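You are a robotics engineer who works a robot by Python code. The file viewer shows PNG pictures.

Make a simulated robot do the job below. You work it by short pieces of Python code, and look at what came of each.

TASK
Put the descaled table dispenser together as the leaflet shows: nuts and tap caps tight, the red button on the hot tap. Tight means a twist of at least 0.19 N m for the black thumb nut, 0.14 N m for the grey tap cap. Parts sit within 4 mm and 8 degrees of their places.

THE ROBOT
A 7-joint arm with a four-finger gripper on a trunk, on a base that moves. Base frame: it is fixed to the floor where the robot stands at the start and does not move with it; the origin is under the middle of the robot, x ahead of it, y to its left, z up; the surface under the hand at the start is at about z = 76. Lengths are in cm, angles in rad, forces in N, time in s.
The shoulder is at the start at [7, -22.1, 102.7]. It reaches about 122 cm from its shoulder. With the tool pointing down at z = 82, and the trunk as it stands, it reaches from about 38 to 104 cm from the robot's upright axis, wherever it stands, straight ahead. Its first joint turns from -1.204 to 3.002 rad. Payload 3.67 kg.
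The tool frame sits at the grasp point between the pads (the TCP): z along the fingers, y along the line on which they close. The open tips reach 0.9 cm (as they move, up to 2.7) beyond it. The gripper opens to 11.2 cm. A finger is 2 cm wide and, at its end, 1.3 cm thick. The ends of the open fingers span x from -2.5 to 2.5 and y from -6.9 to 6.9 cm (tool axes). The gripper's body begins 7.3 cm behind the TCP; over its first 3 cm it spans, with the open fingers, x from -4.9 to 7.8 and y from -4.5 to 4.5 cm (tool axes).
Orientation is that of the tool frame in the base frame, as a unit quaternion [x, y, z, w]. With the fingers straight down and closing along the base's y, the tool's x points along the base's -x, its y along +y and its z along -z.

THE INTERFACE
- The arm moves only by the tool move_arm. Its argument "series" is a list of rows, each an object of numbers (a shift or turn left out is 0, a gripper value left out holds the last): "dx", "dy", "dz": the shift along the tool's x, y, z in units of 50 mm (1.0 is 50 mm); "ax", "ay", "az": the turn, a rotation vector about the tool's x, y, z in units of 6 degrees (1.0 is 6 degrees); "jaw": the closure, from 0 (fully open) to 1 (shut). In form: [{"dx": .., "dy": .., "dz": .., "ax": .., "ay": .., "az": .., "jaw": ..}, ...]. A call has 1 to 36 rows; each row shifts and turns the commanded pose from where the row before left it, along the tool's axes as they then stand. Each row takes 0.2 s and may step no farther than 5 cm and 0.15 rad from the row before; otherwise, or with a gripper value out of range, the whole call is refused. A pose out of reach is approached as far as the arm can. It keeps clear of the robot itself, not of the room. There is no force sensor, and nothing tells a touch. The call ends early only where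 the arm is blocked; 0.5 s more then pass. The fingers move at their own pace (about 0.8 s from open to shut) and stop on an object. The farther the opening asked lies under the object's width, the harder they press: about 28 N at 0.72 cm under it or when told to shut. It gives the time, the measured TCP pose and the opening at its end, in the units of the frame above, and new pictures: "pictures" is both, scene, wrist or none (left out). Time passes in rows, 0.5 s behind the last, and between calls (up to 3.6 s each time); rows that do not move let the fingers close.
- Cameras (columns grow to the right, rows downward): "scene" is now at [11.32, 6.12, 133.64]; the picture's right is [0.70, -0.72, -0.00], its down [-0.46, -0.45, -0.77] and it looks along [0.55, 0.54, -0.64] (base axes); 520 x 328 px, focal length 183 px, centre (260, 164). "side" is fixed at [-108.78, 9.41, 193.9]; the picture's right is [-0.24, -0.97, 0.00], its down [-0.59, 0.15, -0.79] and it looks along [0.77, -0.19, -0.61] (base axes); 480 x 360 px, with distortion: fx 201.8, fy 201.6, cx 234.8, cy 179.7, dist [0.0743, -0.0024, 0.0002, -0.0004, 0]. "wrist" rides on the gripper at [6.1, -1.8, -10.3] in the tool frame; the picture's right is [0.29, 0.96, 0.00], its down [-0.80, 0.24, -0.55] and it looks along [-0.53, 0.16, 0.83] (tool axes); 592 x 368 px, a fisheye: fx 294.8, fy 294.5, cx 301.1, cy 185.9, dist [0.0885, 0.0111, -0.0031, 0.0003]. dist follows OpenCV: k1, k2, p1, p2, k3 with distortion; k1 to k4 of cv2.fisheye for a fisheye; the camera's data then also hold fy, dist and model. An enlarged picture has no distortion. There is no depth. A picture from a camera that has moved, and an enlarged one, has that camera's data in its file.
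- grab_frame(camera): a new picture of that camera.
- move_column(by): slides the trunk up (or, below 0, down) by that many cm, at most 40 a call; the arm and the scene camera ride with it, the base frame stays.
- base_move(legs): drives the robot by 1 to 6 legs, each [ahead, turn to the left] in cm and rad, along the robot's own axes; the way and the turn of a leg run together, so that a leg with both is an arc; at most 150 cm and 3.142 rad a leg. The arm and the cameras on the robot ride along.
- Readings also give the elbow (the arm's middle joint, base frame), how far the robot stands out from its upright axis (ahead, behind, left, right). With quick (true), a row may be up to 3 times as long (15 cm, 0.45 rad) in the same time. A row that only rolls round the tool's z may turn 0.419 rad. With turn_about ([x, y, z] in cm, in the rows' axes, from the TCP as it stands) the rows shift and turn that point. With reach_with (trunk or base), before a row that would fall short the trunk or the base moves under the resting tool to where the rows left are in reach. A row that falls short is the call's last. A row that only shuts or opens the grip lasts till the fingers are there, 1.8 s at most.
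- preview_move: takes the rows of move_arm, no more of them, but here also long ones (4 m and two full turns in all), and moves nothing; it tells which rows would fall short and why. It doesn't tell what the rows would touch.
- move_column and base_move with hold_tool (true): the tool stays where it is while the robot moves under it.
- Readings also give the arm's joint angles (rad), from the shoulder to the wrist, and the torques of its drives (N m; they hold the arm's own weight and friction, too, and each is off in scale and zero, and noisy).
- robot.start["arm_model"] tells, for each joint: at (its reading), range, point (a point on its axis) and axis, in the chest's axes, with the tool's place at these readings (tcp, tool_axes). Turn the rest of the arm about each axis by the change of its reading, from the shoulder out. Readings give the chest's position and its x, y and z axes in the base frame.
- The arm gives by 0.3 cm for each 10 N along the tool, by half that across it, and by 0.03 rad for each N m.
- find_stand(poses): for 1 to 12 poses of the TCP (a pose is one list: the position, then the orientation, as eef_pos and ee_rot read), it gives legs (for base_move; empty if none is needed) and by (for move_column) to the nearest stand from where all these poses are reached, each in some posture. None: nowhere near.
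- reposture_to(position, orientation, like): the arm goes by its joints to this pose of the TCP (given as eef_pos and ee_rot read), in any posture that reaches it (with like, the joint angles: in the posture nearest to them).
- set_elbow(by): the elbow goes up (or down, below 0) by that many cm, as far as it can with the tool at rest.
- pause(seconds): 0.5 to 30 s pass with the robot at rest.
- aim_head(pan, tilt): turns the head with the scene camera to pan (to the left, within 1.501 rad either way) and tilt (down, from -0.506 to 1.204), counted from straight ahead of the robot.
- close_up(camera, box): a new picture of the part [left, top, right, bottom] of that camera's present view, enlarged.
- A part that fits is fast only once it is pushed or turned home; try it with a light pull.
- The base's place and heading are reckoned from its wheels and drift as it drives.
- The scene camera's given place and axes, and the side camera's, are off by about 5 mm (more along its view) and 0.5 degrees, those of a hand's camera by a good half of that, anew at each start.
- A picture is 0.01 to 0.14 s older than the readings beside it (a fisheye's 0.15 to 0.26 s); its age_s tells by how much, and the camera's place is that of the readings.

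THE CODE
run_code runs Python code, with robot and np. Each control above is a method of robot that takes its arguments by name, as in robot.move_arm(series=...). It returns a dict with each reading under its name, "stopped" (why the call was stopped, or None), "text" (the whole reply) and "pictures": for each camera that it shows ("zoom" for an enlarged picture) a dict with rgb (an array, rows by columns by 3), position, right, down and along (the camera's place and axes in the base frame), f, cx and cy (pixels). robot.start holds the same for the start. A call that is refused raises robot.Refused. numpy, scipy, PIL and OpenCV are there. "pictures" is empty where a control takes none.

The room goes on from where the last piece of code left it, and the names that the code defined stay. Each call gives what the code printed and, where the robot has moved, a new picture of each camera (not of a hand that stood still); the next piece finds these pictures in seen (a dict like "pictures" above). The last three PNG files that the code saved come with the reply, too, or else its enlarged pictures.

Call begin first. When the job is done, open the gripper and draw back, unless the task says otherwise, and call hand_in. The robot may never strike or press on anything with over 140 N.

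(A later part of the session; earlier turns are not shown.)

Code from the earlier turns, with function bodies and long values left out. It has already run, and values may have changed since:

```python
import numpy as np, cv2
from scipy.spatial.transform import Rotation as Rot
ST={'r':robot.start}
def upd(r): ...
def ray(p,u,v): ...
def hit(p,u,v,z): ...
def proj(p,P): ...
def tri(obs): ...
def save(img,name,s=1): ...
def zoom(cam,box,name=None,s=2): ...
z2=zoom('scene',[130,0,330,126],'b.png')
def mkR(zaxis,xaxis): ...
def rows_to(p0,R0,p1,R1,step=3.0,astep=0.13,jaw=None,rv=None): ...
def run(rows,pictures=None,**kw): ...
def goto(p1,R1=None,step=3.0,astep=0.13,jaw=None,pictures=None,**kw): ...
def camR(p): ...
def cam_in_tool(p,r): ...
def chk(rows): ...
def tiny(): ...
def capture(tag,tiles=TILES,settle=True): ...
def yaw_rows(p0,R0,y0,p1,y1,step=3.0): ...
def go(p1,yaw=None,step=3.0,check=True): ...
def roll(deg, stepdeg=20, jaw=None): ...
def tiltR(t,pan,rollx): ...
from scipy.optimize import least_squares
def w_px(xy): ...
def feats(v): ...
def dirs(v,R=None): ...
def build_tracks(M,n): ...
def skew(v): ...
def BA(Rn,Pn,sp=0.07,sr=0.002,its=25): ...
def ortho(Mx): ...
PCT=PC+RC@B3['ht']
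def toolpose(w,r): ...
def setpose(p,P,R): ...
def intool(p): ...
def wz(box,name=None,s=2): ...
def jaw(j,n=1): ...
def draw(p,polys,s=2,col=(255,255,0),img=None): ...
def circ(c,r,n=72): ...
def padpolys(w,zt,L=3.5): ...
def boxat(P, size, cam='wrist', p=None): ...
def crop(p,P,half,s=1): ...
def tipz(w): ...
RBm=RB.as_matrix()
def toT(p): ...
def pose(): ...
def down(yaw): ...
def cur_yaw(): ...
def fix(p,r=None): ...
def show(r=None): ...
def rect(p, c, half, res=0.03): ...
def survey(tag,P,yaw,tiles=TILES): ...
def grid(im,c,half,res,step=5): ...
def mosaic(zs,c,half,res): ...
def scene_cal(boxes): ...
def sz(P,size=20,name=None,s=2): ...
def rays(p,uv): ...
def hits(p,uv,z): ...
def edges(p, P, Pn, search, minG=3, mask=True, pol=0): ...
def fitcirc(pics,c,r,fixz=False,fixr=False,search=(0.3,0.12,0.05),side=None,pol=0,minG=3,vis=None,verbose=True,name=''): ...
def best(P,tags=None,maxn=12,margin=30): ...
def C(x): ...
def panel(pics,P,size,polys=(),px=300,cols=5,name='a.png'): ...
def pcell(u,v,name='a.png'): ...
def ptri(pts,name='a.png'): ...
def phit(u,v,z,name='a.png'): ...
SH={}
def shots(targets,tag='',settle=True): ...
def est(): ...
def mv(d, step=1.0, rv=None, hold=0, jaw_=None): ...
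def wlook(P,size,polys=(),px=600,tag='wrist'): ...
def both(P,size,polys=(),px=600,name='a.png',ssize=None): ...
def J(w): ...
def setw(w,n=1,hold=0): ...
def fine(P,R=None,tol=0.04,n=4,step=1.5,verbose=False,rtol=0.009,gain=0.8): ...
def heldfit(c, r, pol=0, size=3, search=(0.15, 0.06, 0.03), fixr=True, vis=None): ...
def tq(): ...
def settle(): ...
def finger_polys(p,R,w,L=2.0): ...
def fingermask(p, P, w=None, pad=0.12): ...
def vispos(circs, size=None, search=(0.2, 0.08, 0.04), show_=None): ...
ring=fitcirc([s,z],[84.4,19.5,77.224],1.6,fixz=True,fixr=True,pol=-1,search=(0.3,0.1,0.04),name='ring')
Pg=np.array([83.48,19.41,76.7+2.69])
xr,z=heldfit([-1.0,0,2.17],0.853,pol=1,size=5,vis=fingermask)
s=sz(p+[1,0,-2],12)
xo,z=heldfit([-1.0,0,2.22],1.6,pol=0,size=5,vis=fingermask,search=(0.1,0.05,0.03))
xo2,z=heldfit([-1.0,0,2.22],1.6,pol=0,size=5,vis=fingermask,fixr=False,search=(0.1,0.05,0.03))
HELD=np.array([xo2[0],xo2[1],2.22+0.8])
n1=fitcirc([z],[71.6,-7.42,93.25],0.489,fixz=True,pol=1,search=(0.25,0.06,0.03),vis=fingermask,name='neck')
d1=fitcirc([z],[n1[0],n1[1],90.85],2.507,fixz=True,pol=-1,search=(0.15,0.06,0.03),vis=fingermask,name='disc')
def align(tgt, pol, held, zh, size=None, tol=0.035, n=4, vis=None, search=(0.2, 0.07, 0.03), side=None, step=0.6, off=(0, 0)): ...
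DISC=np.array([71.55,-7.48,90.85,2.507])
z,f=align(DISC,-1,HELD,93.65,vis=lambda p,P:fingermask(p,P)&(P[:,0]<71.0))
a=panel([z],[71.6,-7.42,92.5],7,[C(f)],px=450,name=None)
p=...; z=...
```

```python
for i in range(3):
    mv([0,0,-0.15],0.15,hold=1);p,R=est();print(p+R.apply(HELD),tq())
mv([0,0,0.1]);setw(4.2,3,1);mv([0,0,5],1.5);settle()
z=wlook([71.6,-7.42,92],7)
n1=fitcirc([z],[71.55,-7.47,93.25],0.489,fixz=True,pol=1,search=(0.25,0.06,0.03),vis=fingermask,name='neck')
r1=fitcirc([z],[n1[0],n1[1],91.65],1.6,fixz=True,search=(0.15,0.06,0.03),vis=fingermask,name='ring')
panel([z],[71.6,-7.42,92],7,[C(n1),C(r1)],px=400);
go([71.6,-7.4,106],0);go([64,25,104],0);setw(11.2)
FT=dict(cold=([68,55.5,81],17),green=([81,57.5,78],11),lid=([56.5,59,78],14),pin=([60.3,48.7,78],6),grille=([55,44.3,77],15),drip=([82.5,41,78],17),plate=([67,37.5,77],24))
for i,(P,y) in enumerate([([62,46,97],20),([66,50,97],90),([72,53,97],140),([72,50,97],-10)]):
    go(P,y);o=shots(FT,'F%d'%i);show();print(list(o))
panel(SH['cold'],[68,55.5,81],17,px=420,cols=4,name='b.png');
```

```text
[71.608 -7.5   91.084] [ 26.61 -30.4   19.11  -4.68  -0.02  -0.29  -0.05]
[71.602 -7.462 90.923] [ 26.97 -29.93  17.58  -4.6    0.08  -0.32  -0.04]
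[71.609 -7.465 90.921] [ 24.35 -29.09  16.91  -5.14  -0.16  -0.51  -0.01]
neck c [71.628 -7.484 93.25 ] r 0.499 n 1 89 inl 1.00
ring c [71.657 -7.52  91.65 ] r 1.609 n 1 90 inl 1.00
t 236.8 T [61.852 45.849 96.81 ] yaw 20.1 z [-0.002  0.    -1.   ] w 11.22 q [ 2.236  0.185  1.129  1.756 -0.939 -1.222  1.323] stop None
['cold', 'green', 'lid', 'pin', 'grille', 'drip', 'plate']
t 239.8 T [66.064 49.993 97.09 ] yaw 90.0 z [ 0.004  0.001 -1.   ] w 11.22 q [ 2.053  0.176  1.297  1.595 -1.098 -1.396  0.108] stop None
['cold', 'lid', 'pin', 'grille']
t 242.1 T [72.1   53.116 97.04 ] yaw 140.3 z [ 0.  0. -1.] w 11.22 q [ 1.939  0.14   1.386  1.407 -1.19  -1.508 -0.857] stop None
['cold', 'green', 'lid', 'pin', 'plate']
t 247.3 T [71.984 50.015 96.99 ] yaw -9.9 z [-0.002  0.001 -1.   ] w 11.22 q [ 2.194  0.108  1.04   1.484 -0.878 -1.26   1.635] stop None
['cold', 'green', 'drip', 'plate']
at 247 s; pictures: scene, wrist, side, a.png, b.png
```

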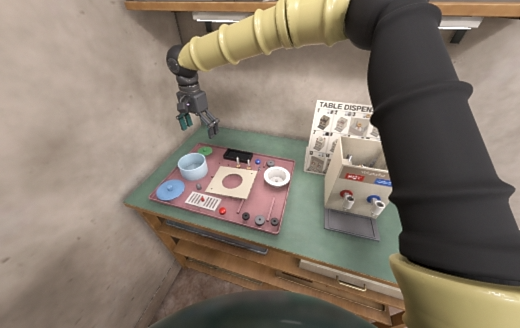

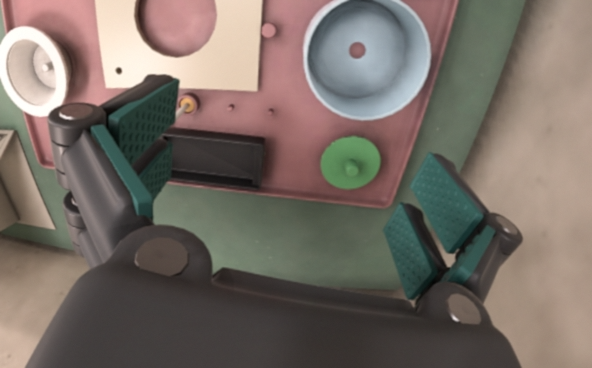

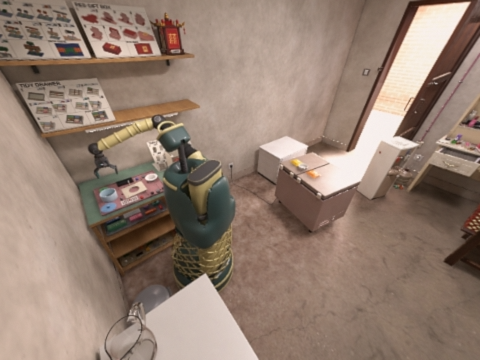

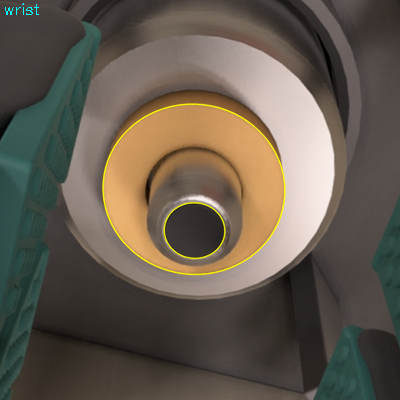

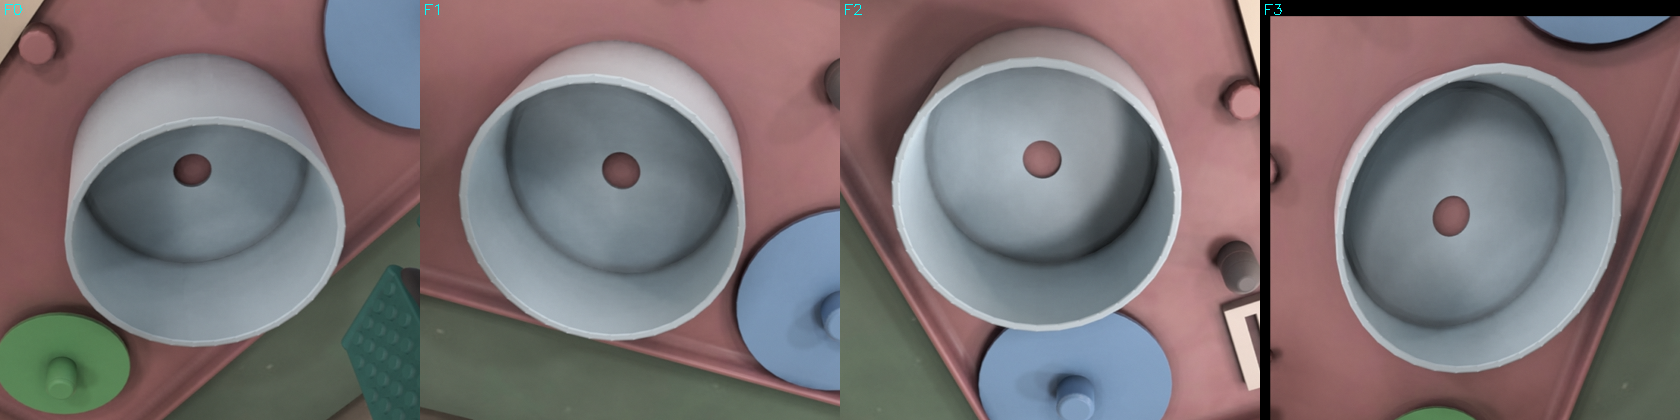

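```python
X=ptri([(192,170),(621,170),(1042,159),(1451,216)],'b.png')
cps=SH['cold']
chole=fitcirc(cps,X,0.87,search=(0.15,0.06,0.03),name='hole')
X2=ptri([(205,232),(602,207),(1036,195),(1478,218)],'b.png')
crim=fitcirc(cps,[X[0],X[1],X2[2]],5.45,pol=-1,search=(0.3,0.1,0.04),side='far',name='rim out')
crim=fitcirc(cps,crim[:3],crim[3],search=(0.08,0.04),name='rim out')
crimi=fitcirc(cps,crim[:3],crim[3]-0.25,fixz=True,pol=1,search=(0.1,0.05),name='rim in')
a=panel(cps,[68,55.5,81],15,[C(chole),C(crim),C(crimi),circ([crim[0],crim[1],76.4],crim[3])],px=420,cols=4,name='a.png')
gp=SH['green']+best([81.5,57.5,78],['A'])
b=panel(gp,[81.5,57.5,78],10,px=336,cols=5,name='b.png')
```

```text
tri [68.787 55.665 76.616] [0.048 0.086 0.056 0.016]
hole c [68.823 55.732 76.463] r 0.877 n 4 326 inl 0.74
tri [68.754 55.812 81.094] [0.191 0.379 0.105 0.528]
Traceback (most recent call last):
  File "code50", line 6, in <module>
    crim=fitcirc(cps,[X[0],X[1],X2[2]],5.45,pol=-1,search=(0.3,0.1,0.04),side='far',name='rim out')
  File "code27", line 38, in fitcirc
    s=least_squares(f,x[free],loss='cauchy',f_scale=max(S/4,0.015));x[free]=s.x
  File "code27", line 37, in f
    return np.concatenate([np.linalg.norm(hits(p,uv,xx[2])[:,:2]-xx[:2],axis=1)-xx[3] for p,uv in E])
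           ~~~~~~~~~~~~~~^^^^^^^^^^^^^^^^^^^^^^^^^^^^^^^^^^^^^^^^^^^^^^^^^^^^^^^^^^^^^^^^^^^^^^^^^^^^
ValueError: need at least one array to concatenate
at 247 s; pictures: none, as the robot has not moved
```

```python
def pcirc(pts,c,r,name='a.png',fixz=False):
    ob=[pcell(u,v,name) for u,v in pts]
    def f(x):
        z=c[2] if fixz else x[2]
        return [np.linalg.norm(hit(p,u,v,z)[:2]-x[:2])-x[3] for p,u,v in ob]+[(x[2]-c[2])*(1 if fixz else 1e-4)]
    s=least_squares(f,np.r_[c,r]);print('pcirc',s.x,np.abs(s.fun).max());return s.x
crim=pcirc([(66,240),(344,222),(205,118),(200,346),(461,190),(745,222),(600,339),(590,74),(893,190),(1181,205),(1040,58),(1030,331),(1336,220),(1620,205),(1500,64),(1455,372)],[68.8,55.7,82],5.4,'b.png')
crim=fitcirc(cps,crim[:3],crim[3],search=(0.08,0.04),name='rim out')
crimi=fitcirc(cps,crim[:3],crim[3]-0.25,fixz=True,search=(0.1,0.05),name='rim in')
a=panel(cps,[68,55.5,81],15,[C(chole),C(crim),C(crimi),circ([crim[0],crim[1],76.4],crim[3])],px=420,cols=4,name='a.png')
gp=SH['green']+best([81.5,57.5,78],['A'])
b=panel(gp,[81.5,57.5,78],10,px=336,cols=5,name='b.png')
```

```text
pcirc [68.762 55.639 82.413  5.469] 0.09432777447847851
rim out c [68.77  55.629 82.528] r 5.471 n 4 309 inl 0.72
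rim in c [68.767 55.614 82.528] r 5.176 n 4 296 inl 0.70
at 247 s; pictures: a.png, b.png
```

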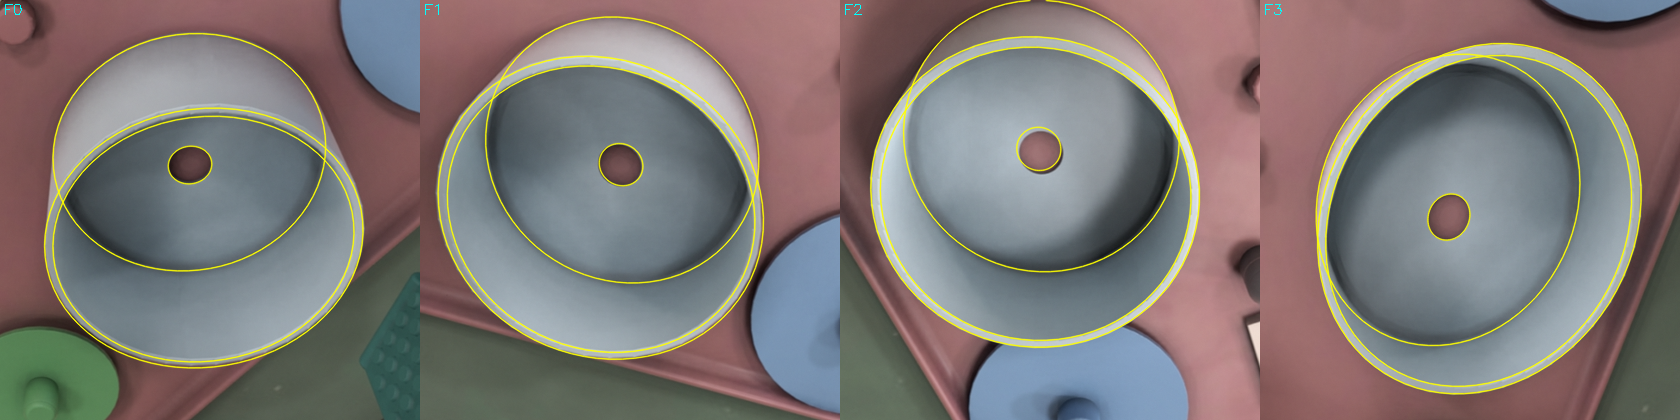

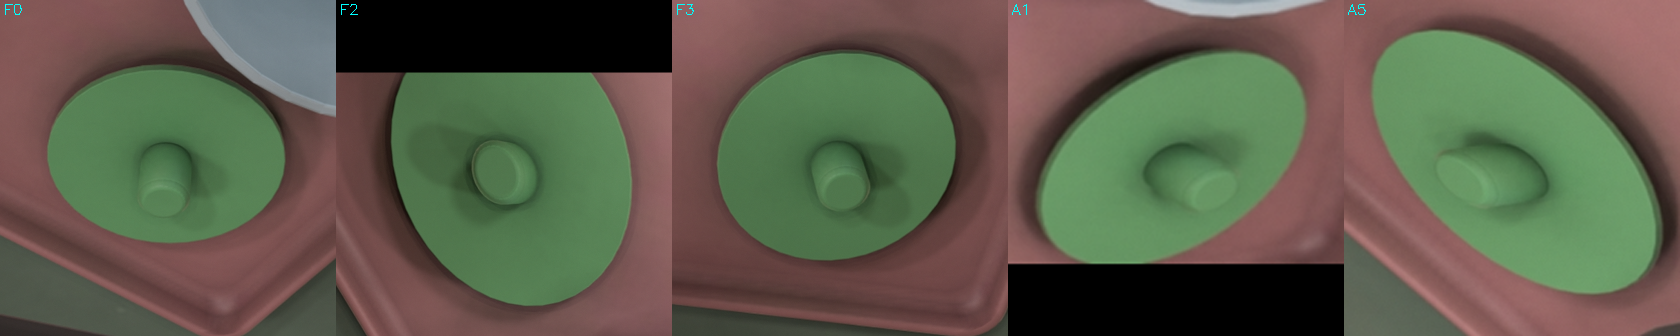

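```python
setw(2.4);Pg=np.array([68.78,55.65+5.02,81.9])
go(Pg+[0,0,8],0);fine(Pg+[0,0,4.2],down(0),tol=0.1,n=2)
crim=np.array([68.78,55.65,82.5,5.47])
p,R=vispos([(crim,0,None)],search=(0.12,0.06,0.03));mv([Pg[0]-p[0],Pg[1]-p[1],-2],0.7);p,R=vispos([(crim,0,None)],search=(0.12,0.06,0.03));print(tq())
mv(Pg-p,0.7);p,R=vispos([(crim,0,None)],search=(0.12,0.06,0.03));print(tq())
both([68.8,57.5,81],16,[C(crim)],px=500);
```

```text
fine 2 err [ 0.11   0.03  -0.033] rot [1.467 5.408 3.601]
vispos [[68.687 60.621 86.133]] reading [68.664 60.638 86.133]
vispos [[68.732 60.657 84.14 ]] reading [68.791 60.737 84.14 ]
[61.53  7.83 15.76 -9.89  0.13 -0.32 -0.12]
vispos [[68.859 60.609 81.856]] reading [68.865 60.657 81.856]
[62.3   8.6  16.39 -9.27  0.14 -0.3  -0.01]
at 255 s; pictures: scene, wrist, side, a.png
```

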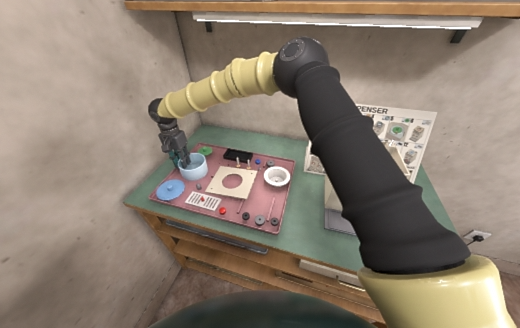

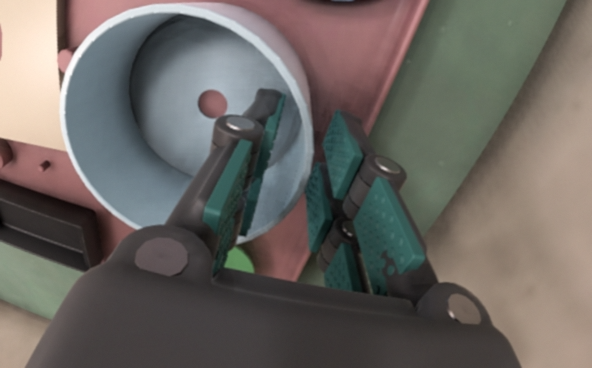

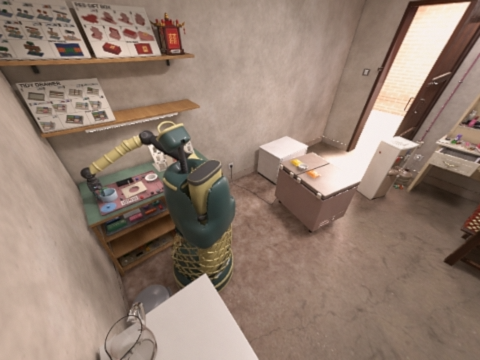

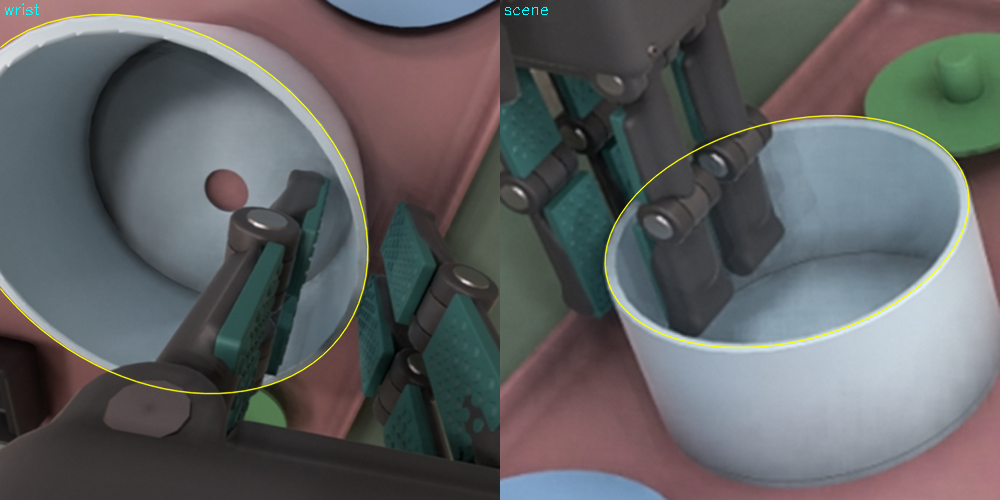

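```python
mv([-0.05,0.04,0]);setw(0.1,6,2);show();p0,_=est()
def heldtank():
    w=intool(robot.grab_frame(camera='wrist')['pictures']['wrist']);z=intool(zoom('wrist',[40,0,340,250]))
    rim=fitcirc([z],[0,-5.02,-0.62],5.47,fixr=True,search=(0.15,0.07,0.04),vis=lambda p,P:fingermask(p,P)&(P[:,0]>-2)&((P[:,1]<-7)|(P[:,0]<1)),name='rim')
    h,zh=heldfit([0,-5.02,5.3],0.877,size=4,fixr=False,vis=fingermask,search=(0.25,0.08,0.03));print('hole',h)
    return rim,h,z,zh
settle();rim0,h0,z,zh=heldtank()
mv([0,0,3],0.6);settle();rim1,h1,z,zh=heldtank();show()
save(np.hstack([draw(z,[C(rim1),C(h1)],1),draw(zh,[C(h1)],1)]),'a.png')
```

```text
t 257.8 T [68.773 60.712 81.82 ] yaw -0.2 z [ 0.004 -0.001 -1.   ] w 0.88 q [ 1.984 -0.106  1.009  1.316 -0.97  -1.154  1.543] stop None
rim c [-0.019 -5.021 -0.605] r 5.470 n 1 22 inl 1.00
hole [-0.092 -5.05   5.3    0.886]
rim c [-0.021 -5.03  -0.589] r 5.470 n 1 23 inl 1.00
hole [-0.043 -5.024  5.3    0.846]
t 260.3 T [68.83  60.818 84.84 ] yaw -0.2 z [ 0.004 -0.001 -1.   ] w 0.88 q [ 2.009 -0.096  1.035  1.311 -0.96  -1.19   1.536] stop None
at 260 s; pictures: scene, wrist, side, a.png
```

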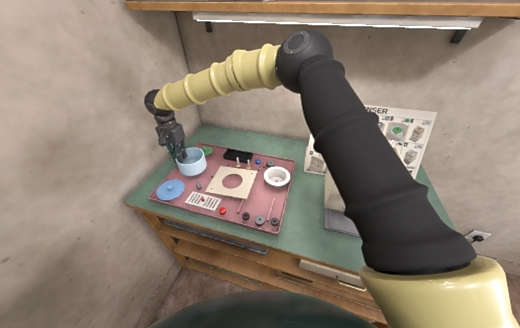

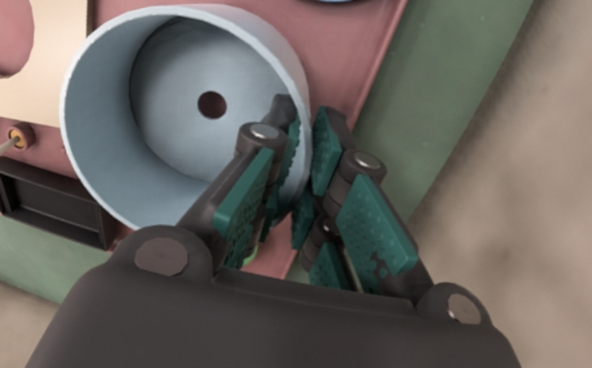

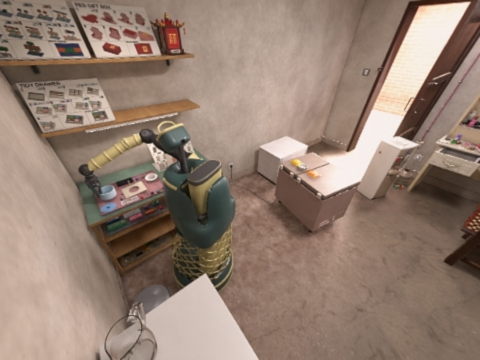

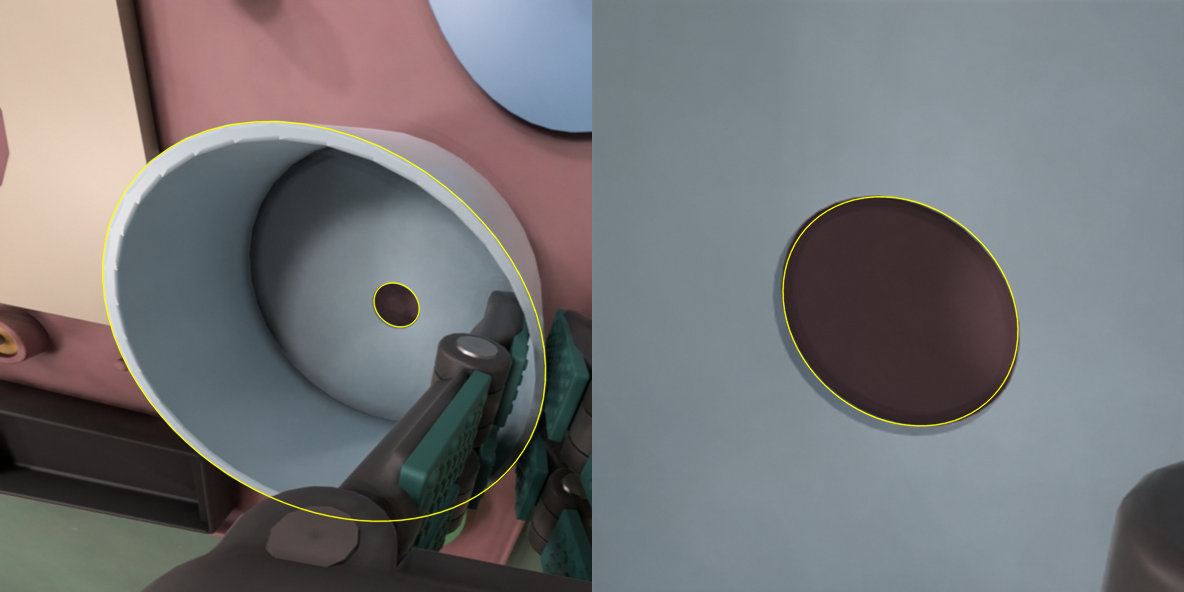

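```python
HELD=np.array([-0.03,-5.02,5.42]);AX=np.array([71.58,-7.46])
go([68,56,96],0,step=2);go([68,30,108],0,step=2.5);go([71.55,-2.44,108],0,step=2.5)
def fineheld(P,held,R,**kw):
    return fine(np.array(P)-R.apply(held),R,**kw)
fineheld([*AX,101.5],HELD,down(0),tol=0.08,n=2);mv([0,0,-5],1);fineheld([*AX,93.7],HELD,down(0),tol=0.06,step=0.7);settle();print(tq())
z=wlook([*AX,93.3],4.5)
n1=fitcirc([z],[*AX,93.25],0.495,fixz=True,fixr=True,pol=1,search=(0.15,0.06,0.03),vis=fingermask,name='neck');print('hole at',z['tp']+z['tR']@HELD)
panel([z],[*AX,93.3],4.5,[C(n1)],px=450);
```

```text
fine 2 err [ 0.019 -0.077 -0.032] rot [ 2.365  0.809 -4.653]
fine 1 err [-0.012 -0.032  0.021] rot [ 2.076 -0.772 -5.17 ]
[ 31.53 -26.61  19.09  -5.92   0.03  -0.37  -0.07]
neck c [71.644 -7.47  93.25 ] r 0.495 n 1 90 inl 1.00
hole at [71.622 -7.428 93.72 ]
at 274 s; pictures: scene, wrist, side, a.png
```

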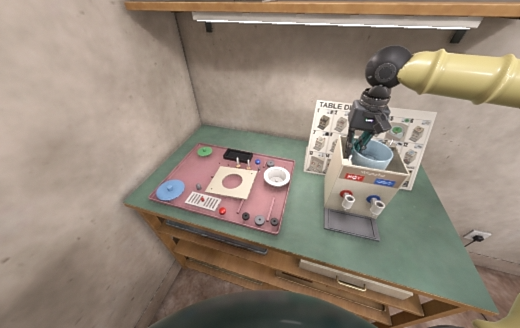

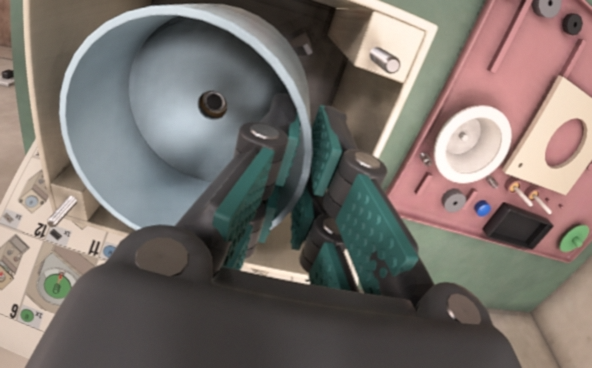

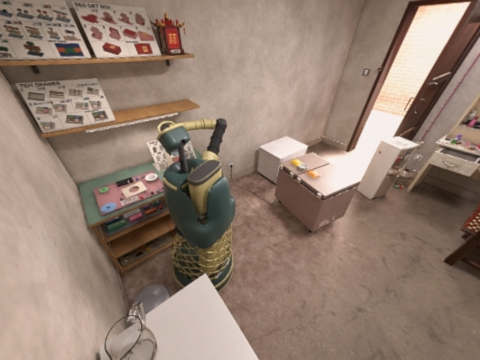

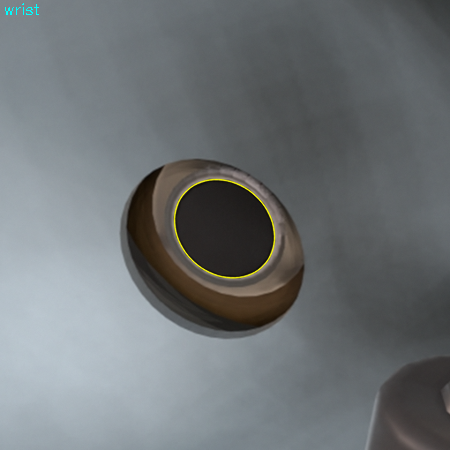

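```python
mv([0,-0.04,-0.5],0.2)
for dz in (0.5,0.5,0.3,0.15,0.15,0.15):
    mv([0,0,-dz],0.2,hold=1);p,R=est();print(p+R.apply(HELD),tq())
settle();z=wlook([*AX,92.5],6)
n1=fitcirc([z],[*AX,93.25],0.495,fixz=True,fixr=True,pol=1,search=(0.15,0.06,0.03),vis=fingermask,name='neck')
panel([z],[*AX,92.5],6,[C(n1)],px=400);
```

```text
[71.577 -7.29  92.804] [ 30.78 -25.37  18.64  -6.32  -0.07  -0.32  -0.13]
[71.547 -7.396 92.24 ] [ 31.51 -26.42  19.06  -6.99   0.09  -0.42  -0.02]
[71.517 -7.477 91.93 ] [ 31.21 -26.03  18.93  -5.79   0.    -0.41  -0.07]
[71.626 -7.441 91.775] [ 31.58 -26.23  19.1   -5.75   0.    -0.38  -0.04]
[71.56  -7.515 91.746] [ 29.84 -24.98  17.94  -6.04   0.38  -0.36  -0.07]
[71.556 -7.49  91.74 ] [ 26.82 -26.47  16.05  -5.11   0.29  -0.18   0.03]
neck c [71.637 -7.493 93.25 ] r 0.495 n 1 90 inl 1.00
at 279 s; pictures: scene, wrist, side, a.png
```

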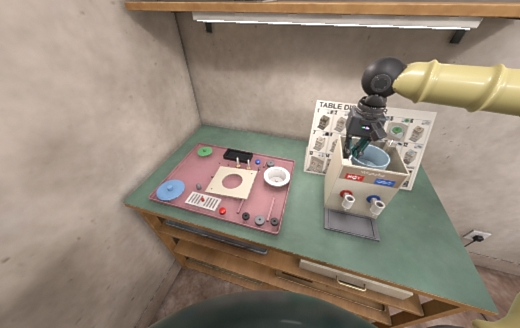

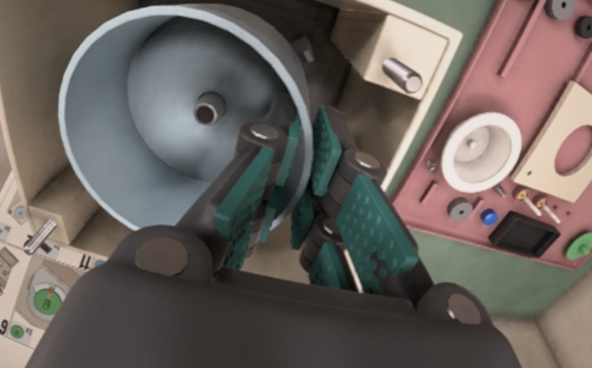

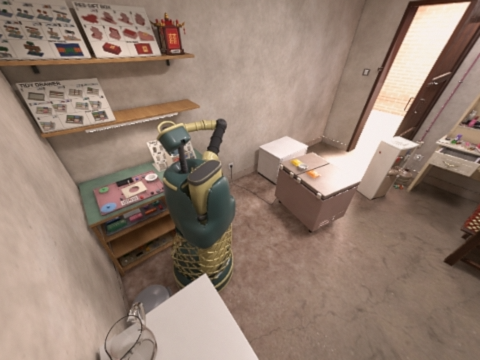

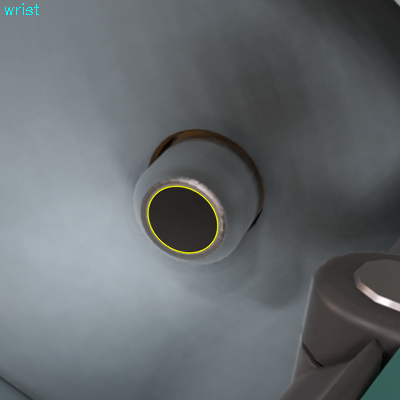

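```python
mv([0,0,0.22]);setw(2.1,3,1);mv([0,0,5],1);mv([0,-3,3],2);settle()
z=wlook([*AX,96],15)
ct=fitcirc([z],[*AX,97.85],5.47,fixr=True,search=(0.15,0.07,0.04),vis=lambda p,P:fingermask(p,P)&(P[:,0]<74),name='rim')
a=panel([z],[*AX,96],15,[C(ct)],px=400,name=None)
X=ptri([(163,200),(497,171),(844,191),(1214,189),(1460,178)],'b.png')
gd=pcirc([(47,155),(286,158),(165,243),(391,140),(632,185),(533,305),(717,165),(956,148),(825,260),(1040,205),(1306,105),(1372,90),(1590,293)],[X[0],X[1],77.5],3.5,'b.png')
gd=fitcirc(gp,gd[:3],gd[3],search=(0.1,0.05),name='green disc')
s=sz(gd[:3],14);s['tag']='scene'
b=panel(gp[:3]+[s],gd[:3],9,[C(gd),circ([gd[0],gd[1],gd[2]],0.8),circ(X,0.55)],px=400,name=None);save(np.hstack([a,b]),'a.png')
```

```text
rim c [71.504 -7.448 97.796] r 5.470 n 1 48 inl 1.00
tri [81.331 57.344 79.614] [0.079 0.01  0.014 0.067 0.109]
pcirc [81.324 57.324 77.983  3.521] 0.07502166556052314
green disc c [81.294 57.31  78.026] r 3.510 n 5 389 inl 0.66
at 284 s; pictures: scene, wrist, side, a.png
```

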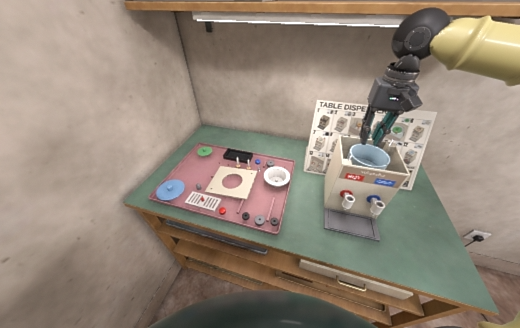

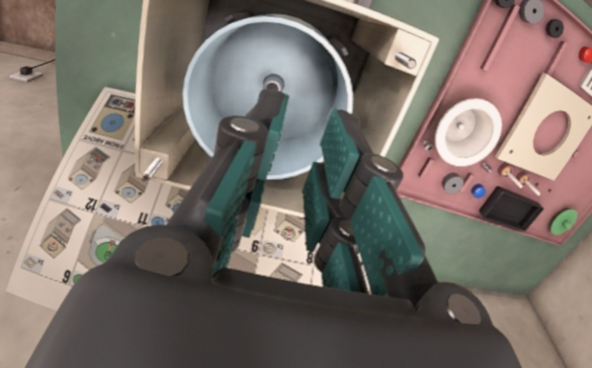

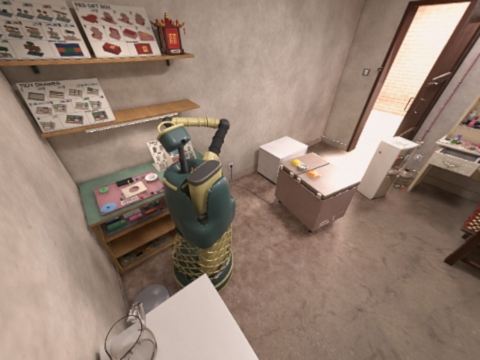

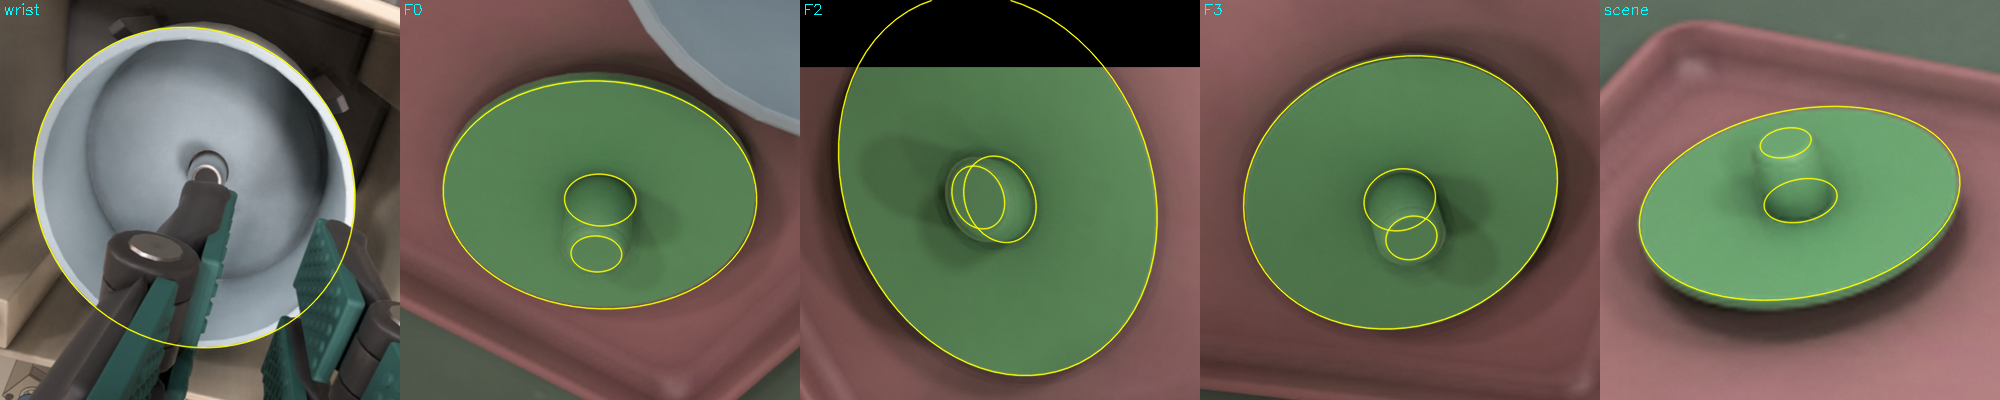

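```python
def approach(circ_,pol,Pg,yaw,w,hs=(3.0,1.0),R=None,search=(0.2,0.07,0.03),side=None):
    # come down on Pg, guided by a circle of the part
    R=R or down(yaw);Pg=np.array(Pg,float)
    if abs(ST['r']['gripper_width']-w)>0.1: setw(w)
    fine(Pg+[0,0,hs[0]],R,tol=0.12,n=2,step=1.0)
    for h in list(hs[1:])+[0]:
        p,_=vispos([(circ_,pol,side)],search=search);mv(Pg+[0,0,h]-p,0.5 if h else 0.25)
    for i in range(3):
        p,Rc=vispos([(circ_,pol,side)],search=search);e=Pg-p
        if np.abs(e[:2]).max()<0.05 and abs(e[2])<0.1: break
        mv(e*0.85,0.25)
    print('at',p,'err',e,tq());return p,Rc
go([70,10,106],0);go([78,52,92],0);gd=np.array([81.3,57.32,78.03,3.51])
go([81.3,57.32,88],0)
p,R=approach(gd,0,[81.3,57.32,80.9],0,3.0)
setw(0.4,6,2);show();p0,_=est();mv([0,0,2.5],0.5);settle()
xg,z=heldfit([0,0,p0[2]-78.03],3.51,size=8.5,vis=fingermask,fixr=False);print(xg)
xg2=fitcirc([z],xg[:3],3.51,fixr=True,vis=fingermask,search=(0.06,0.03))
s=sz(pose()[0]-[0,0,3],14)
save(np.hstack([draw(z,[C(xg)],1),cv2.resize(s['rgb'],(938,592))]),'a.png')
```

```text
fine 1 err [-0.053  0.034 -0.016] rot [-5.266  0.851  2.906]
vispos [[81.232 57.363 83.926]] reading [81.328 57.33  83.926]
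vispos [[81.327 57.21  81.926]] reading [81.307 57.238 81.926]
vispos [[81.222 57.405 80.818]] reading [81.248 57.396 80.818]
vispos [[81.357 57.321 80.936]] reading [81.378 57.315 80.936]
vispos [[81.282 57.295 80.921]] reading [81.293 57.302 80.921]
at [81.282 57.295 80.921] err [ 0.018  0.025 -0.021] [67.85  4.71 16.64 -8.82 -0.04 -0.33 -0.07]
t 301.6 T [81.115 57.298 80.93 ] yaw -0.2 z [-0.001  0.006 -1.   ] w 0.99 q [ 1.888 -0.03   1.014  1.127 -1.012 -1.234  1.339] stop None
[ 0.072 -0.025  2.888  3.452]
Traceback (most recent call last):
  File "code57", line 19, in <module>
    xg2=fitcirc([z],xg[:3],3.51,fixr=True,vis=fingermask,search=(0.06,0.03))
  File "code27", line 38, in fitcirc
    s=least_squares(f,x[free],loss='cauchy',f_scale=max(S/4,0.015));x[free]=s.x
  File "code27", line 37, in f
    return np.concatenate([np.linalg.norm(hits(p,uv,xx[2])[:,:2]-xx[:2],axis=1)-xx[3] for p,uv in E])
           ~~~~~~~~~~~~~~^^^^^^^^^^^^^^^^^^^^^^^^^^^^^^^^^^^^^^^^^^^^^^^^^^^^^^^^^^^^^^^^^^^^^^^^^^^^
ValueError: need at least one array to concatenate
at 304 s; pictures: scene, wrist, side, 845_zoom.png, 849_zoom.png, 855_zoom.png
```

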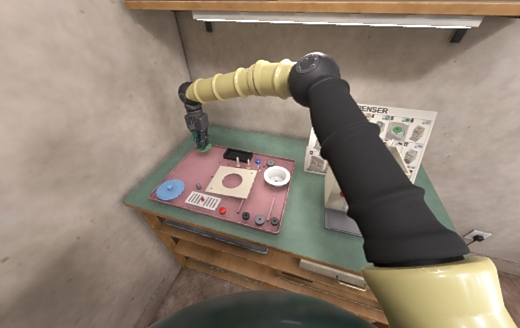

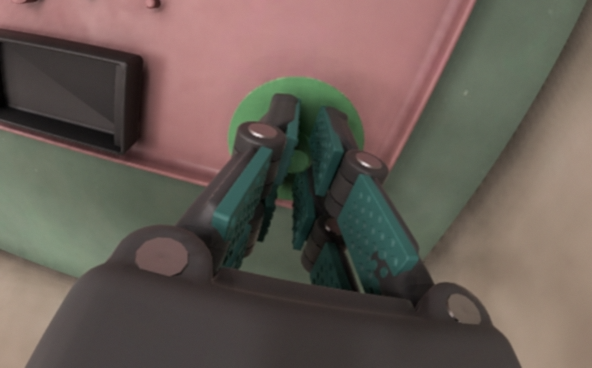

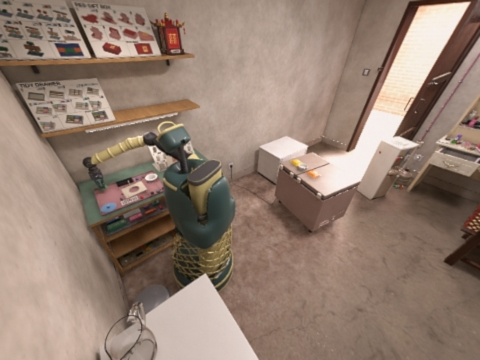

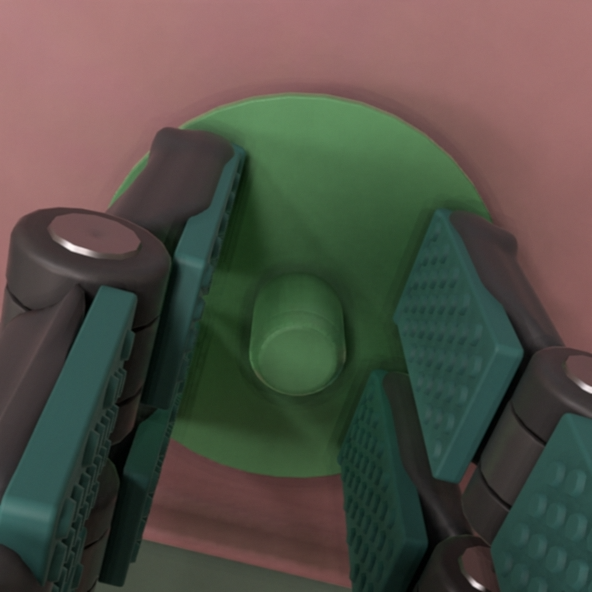

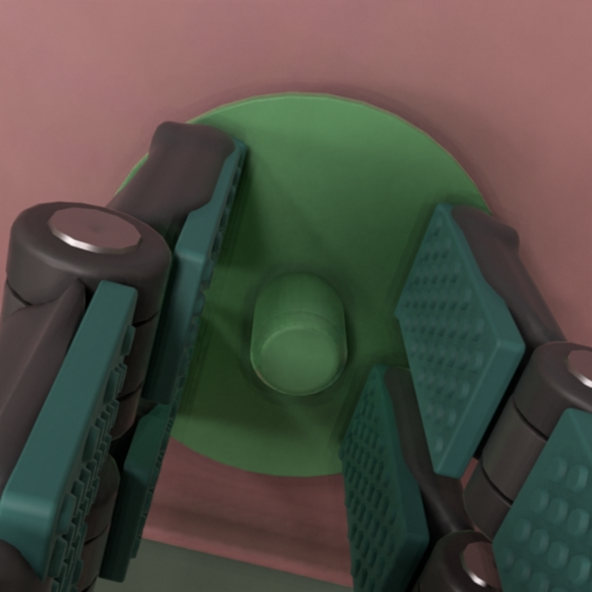

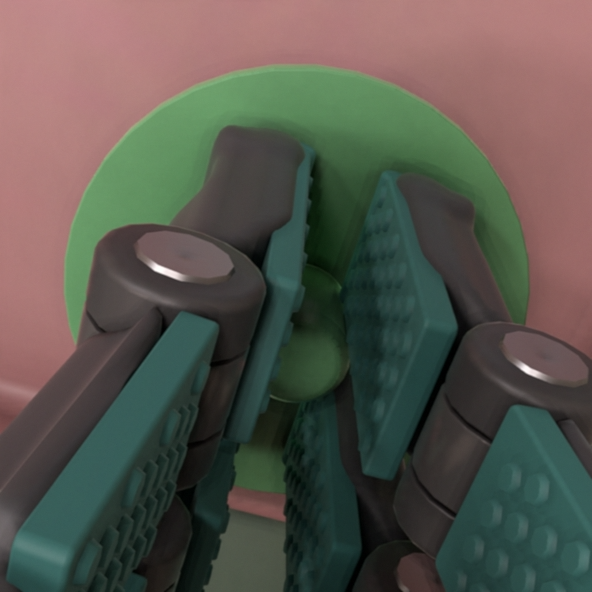

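```python
tiny()
xg=fitcirc([z],[0,0,2.9],3.5,fixr=True,fixz=True,vis=fingermask,search=(0.12,0.06,0.03))
HELD=np.array([0,0,4.5]);AX=np.array([71.585,-7.49])
mv([0,0,5],1.5);go([74,40,100],0);go([71,10,107],0);go([*AX,107],0);fineheld([*AX,101],HELD,down(0),tol=0.1,n=2);settle()
z=wlook([*AX,93.3],5);n1=fitcirc([z],[*AX,93.25],0.495,fixz=True,fixr=True,pol=1,search=(0.15,0.06,0.03),vis=fingermask,name='neck')
z2=wlook([*AX,97.8],13);rv=lambda p,P:fingermask(p,P)&(P[:,0]<72.5)
ct=fitcirc([z2],[*AX,97.82],5.47,fixr=True,fixz=True,search=(0.15,0.07,0.04),vis=rv,name='rim')
save(np.hstack([panel([z],[*AX,93.3],5,[C(n1)],px=450,name=None),panel([z2],[*AX,97.8],13,[C(ct)],px=450,name=None)]),'a.png')
```

```text
c [ 0.015 -0.018  2.9  ] r 3.500 n 1 33 inl 1.00
fine 1 err [-0.086  0.063  0.047] rot [ 1.143 -0.247  1.529]
Traceback (most recent call last):
  File "code58", line 6, in <module>
    z=wlook([*AX,93.3],5);n1=fitcirc([z],[*AX,93.25],0.495,fixz=True,fixr=True,pol=1,search=(0.15,0.06,0.03),vis=fingermask,name='neck')
                             ~~~~~~~^^^^^^^^^^^^^^^^^^^^^^^^^^^^^^^^^^^^^^^^^^^^^^^^^^^^^^^^^^^^^^^^^^^^^^^^^^^^^^^^^^^^^^^^^^^^^^^^^^^^
  File "code27", line 38, in fitcirc
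    s=least_squares(f,x[free],loss='cauchy',f_scale=max(S/4,0.015));x[free]=s.x
  File "code27", line 37, in f
    return np.concatenate([np.linalg.norm(hits(p,uv,xx[2])[:,:2]-xx[:2],axis=1)-xx[3] for p,uv in E])
           ~~~~~~~~~~~~~~^^^^^^^^^^^^^^^^^^^^^^^^^^^^^^^^^^^^^^^^^^^^^^^^^^^^^^^^^^^^^^^^^^^^^^^^^^^^
ValueError: need at least one array to concatenate
at 313 s; pictures: scene, wrist, side, t.png
```

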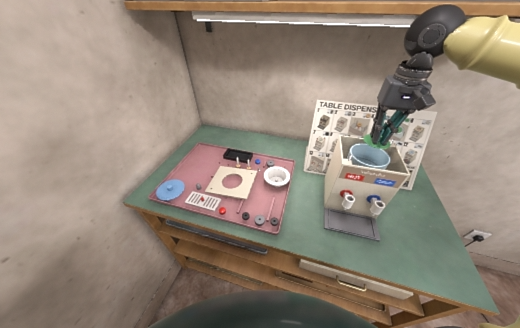

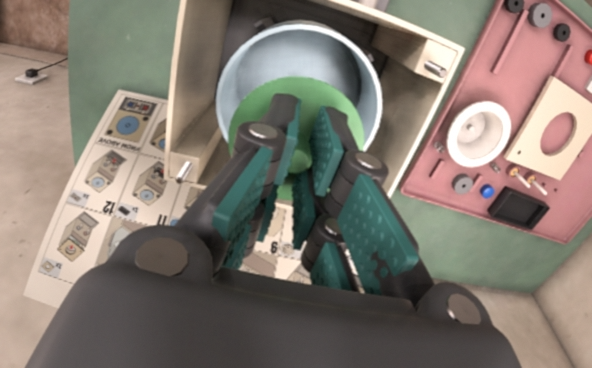

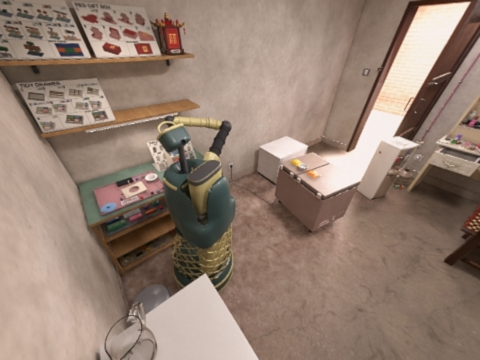

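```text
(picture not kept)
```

```python
tiny();mv([0,5.5,0],2);settle()
z=wlook([*AX,93.3],5);n1=fitcirc([z],[*AX,93.25],0.495,fixz=True,fixr=True,pol=1,search=(0.2,0.06,0.03),vis=fingermask,name='neck')
def discmask(c,r):
    # hides what lies behind a held disc (tool coordinates)
    def f(p,P):
        Q=(P-p['tp'])@p['tR'];t=(c[2]-PCT[2])/(Q[:,2]-PCT[2]);S=PCT+(Q-PCT)*t[:,None]
        return fingermask(p,P)&((t>1)|(np.hypot(S[:,0]-c[0],S[:,1]-c[1])>r+0.15))
    return f
rv=discmask([0,0,2.9],3.5)
z2=wlook([*AX,97.8],13);ct=fitcirc([z2],[*AX,97.82],5.47,fixr=True,fixz=True,search=(0.15,0.07,0.04),vis=rv,name='rim')
a=np.hstack([panel([z],[*AX,93.3],5,[C(n1)],px=400,name=None),panel([z2],[*AX,97.8],13,[C(ct)],px=400,name=None)])
off=n1[:2]-ct[:2];print('off',off)
mv([0,-5.5,0],2);fineheld([*AX,97],HELD,down(0),tol=0.1,n=1)
z,f=align(ct,0,HELD,93.6,vis=rv,off=off,search=(0.15,0.07,0.04))
save(np.hstack([a,panel([z],[*AX,97.8],13,[C(f)],px=400,name=None)]),'a.png')
```

```text
neck c [71.54  -7.446 93.25 ] r 0.495 n 1 90 inl 1.00
rim c [71.467 -7.411 97.82 ] r 5.470 n 1 62 inl 0.98
off [ 0.073 -0.035]
fine 1 err [-0.081 -0.02  -0.016] rot [0.692 0.584 1.2  ]
  align [71.509 -7.381] e [-0.089  0.05  -3.427]
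  align [71.509 -7.426] e [ 0.033  0.013 -0.053]
at 319 s; pictures: scene, wrist, side, t.png, a.png
```

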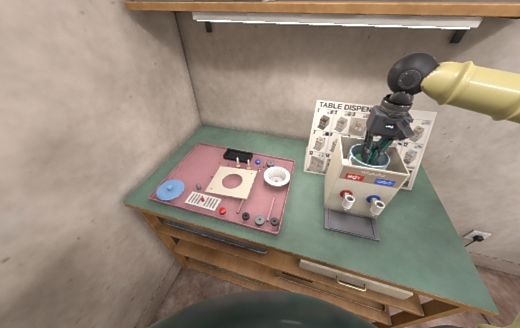

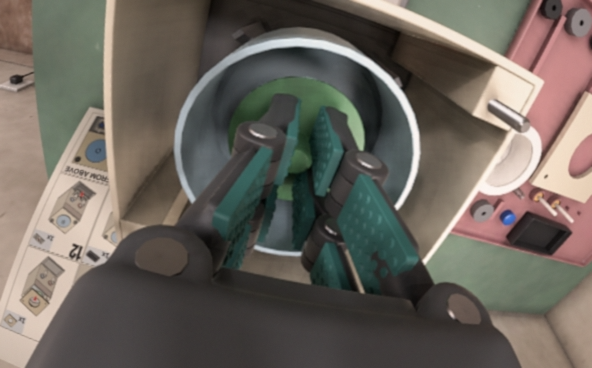

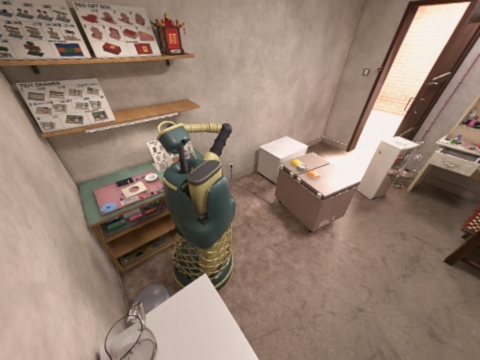

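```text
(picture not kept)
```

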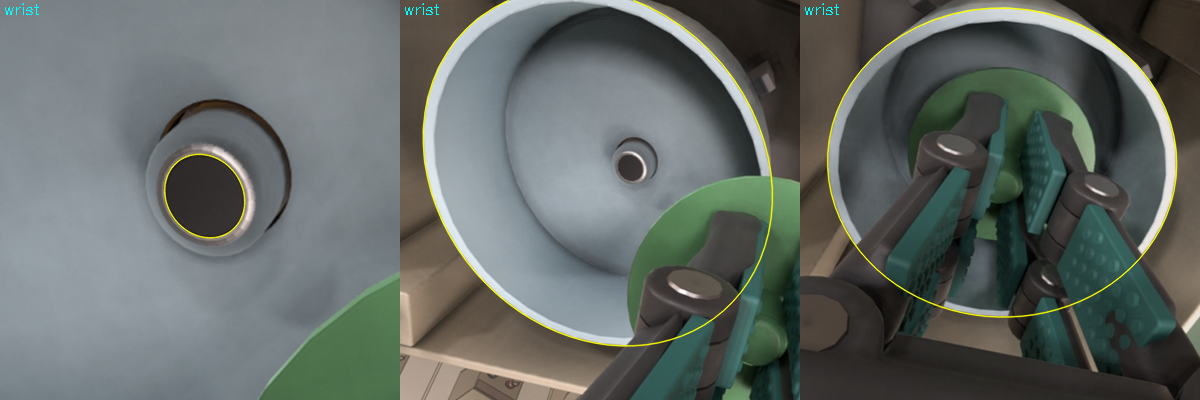

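```python
AM=robot.start['arm_model']
def fk(q=None,r=None):
    r=r or ST['r'];q=np.array(r['joint angles'] if q is None else q);R=np.eye(3);t=np.zeros(3);pts=[];axs=[]
    for i in range(7):
        a=R@np.array(AM['axis'][i]);p=R@np.array(AM['point'][i])+t;pts.append(p);axs.append(a)
        Ri=Rot.from_rotvec(a/np.linalg.norm(a)*(q[i]-AM['at'][i])).as_matrix();R=Ri@R;t=Ri@(t-p)+p
    Cm=RBm@np.array(r['chest axes']).T;c0=RBm@np.array(r['chest position'])
    return Cm@(R@np.array(AM['tcp'])+t)+c0,np.array(pts)@Cm.T+c0,np.array(axs)@Cm.T
def force(t0):
    # force on the tool (bench axes, N) from the change in the drives' torques
    P,pts,axs=fk();Jv=np.cross(axs,(P-pts)/100);w=1/np.array([.5,.5,.45,.45,.12,.08,.08])
    return -np.linalg.lstsq(Jv[:6]*w[:6,None],((tq()-t0)*w)[:6],rcond=None)[0]
def tq0(n=3):
    out=[tq()]
    for i in range(n-1): settle();out.append(tq())
    return np.mean(out,0)
def press(total,step,held,fmax=12,t0=None,chk_=None,dirn=(0,0,-1)):
    t0=tq0() if t0 is None else t0;dirn=np.array(dirn,float);p,R=est();h0=p+R.apply(held);c=0
    while c<total-1e-6:
        r=mv(dirn*step,0.15);c+=step;p,R=est();h=p+R.apply(held);F=force(t0);lag=c-(h-h0)@dirn
        print('  cmd %.2f'%c,h,'lag %.2f'%lag,'F',np.round(F,1),chk_() if chk_ else '')
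        if -F@dirn>fmax or lag>fmax*0.03+0.12 or r['stopped']: break
    return t0,lag
tiny();print(fk()[0],pose()[0])
ck=lambda:heldfit([0,0,2.9],3.5,size=8.5,vis=fingermask,fixr=False,search=(0.15,0.05))[0]
t0,lag=press(2.4,0.24,HELD,fmax=12,chk_=ck)
```

```text
[71.682 -7.463 98.215] [71.521 -7.501 98.2  ]
  cmd 0.24 [71.584 -7.467 93.406] lag 0.03 F [-0.3 -0.1 -0.1] [-0.073 -0.009  2.9    3.535]
  cmd 0.48 [71.607 -7.374 93.158] lag 0.03 F [-0.4 -0.1  0.3] [-0.074 -0.009  2.9    3.536]
  cmd 0.72 [71.624 -7.4   92.951] lag 0.06 F [-0.5 -0.2  1.2] [-0.072 -0.012  2.9    3.533]
  cmd 0.96 [71.564 -7.322 92.705] lag 0.05 F [ 0.2  0.6 -0.2] [-0.073 -0.015  2.9    3.535]
  cmd 1.20 [71.581 -7.497 92.45 ] lag 0.04 F [-0.7 -0.2  1.1] [ 0.025 -0.041  2.9    3.471]
  cmd 1.44 [71.545 -7.395 92.267] lag 0.09 F [ 0.3 -0.2  0.3] [ 0.014 -0.041  2.9    3.477]
  cmd 1.68 [71.616 -7.427 92.069] lag 0.14 F [ 0.8 -0.6  2.1] [-0.022 -0.036  2.9    3.502]
  cmd 1.92 [71.626 -7.417 92.067] lag 0.37 F [ 0.6 -1.9  8.4] [-0.063 -0.029  2.9    3.53 ]
  cmd 2.16 [71.627 -7.413 92.064] lag 0.61 F [ 0.9 -2.9 16.9] [-0.062 -0.029  2.9    3.53 ]
at 326 s; pictures: scene, wrist, side, t.png
```

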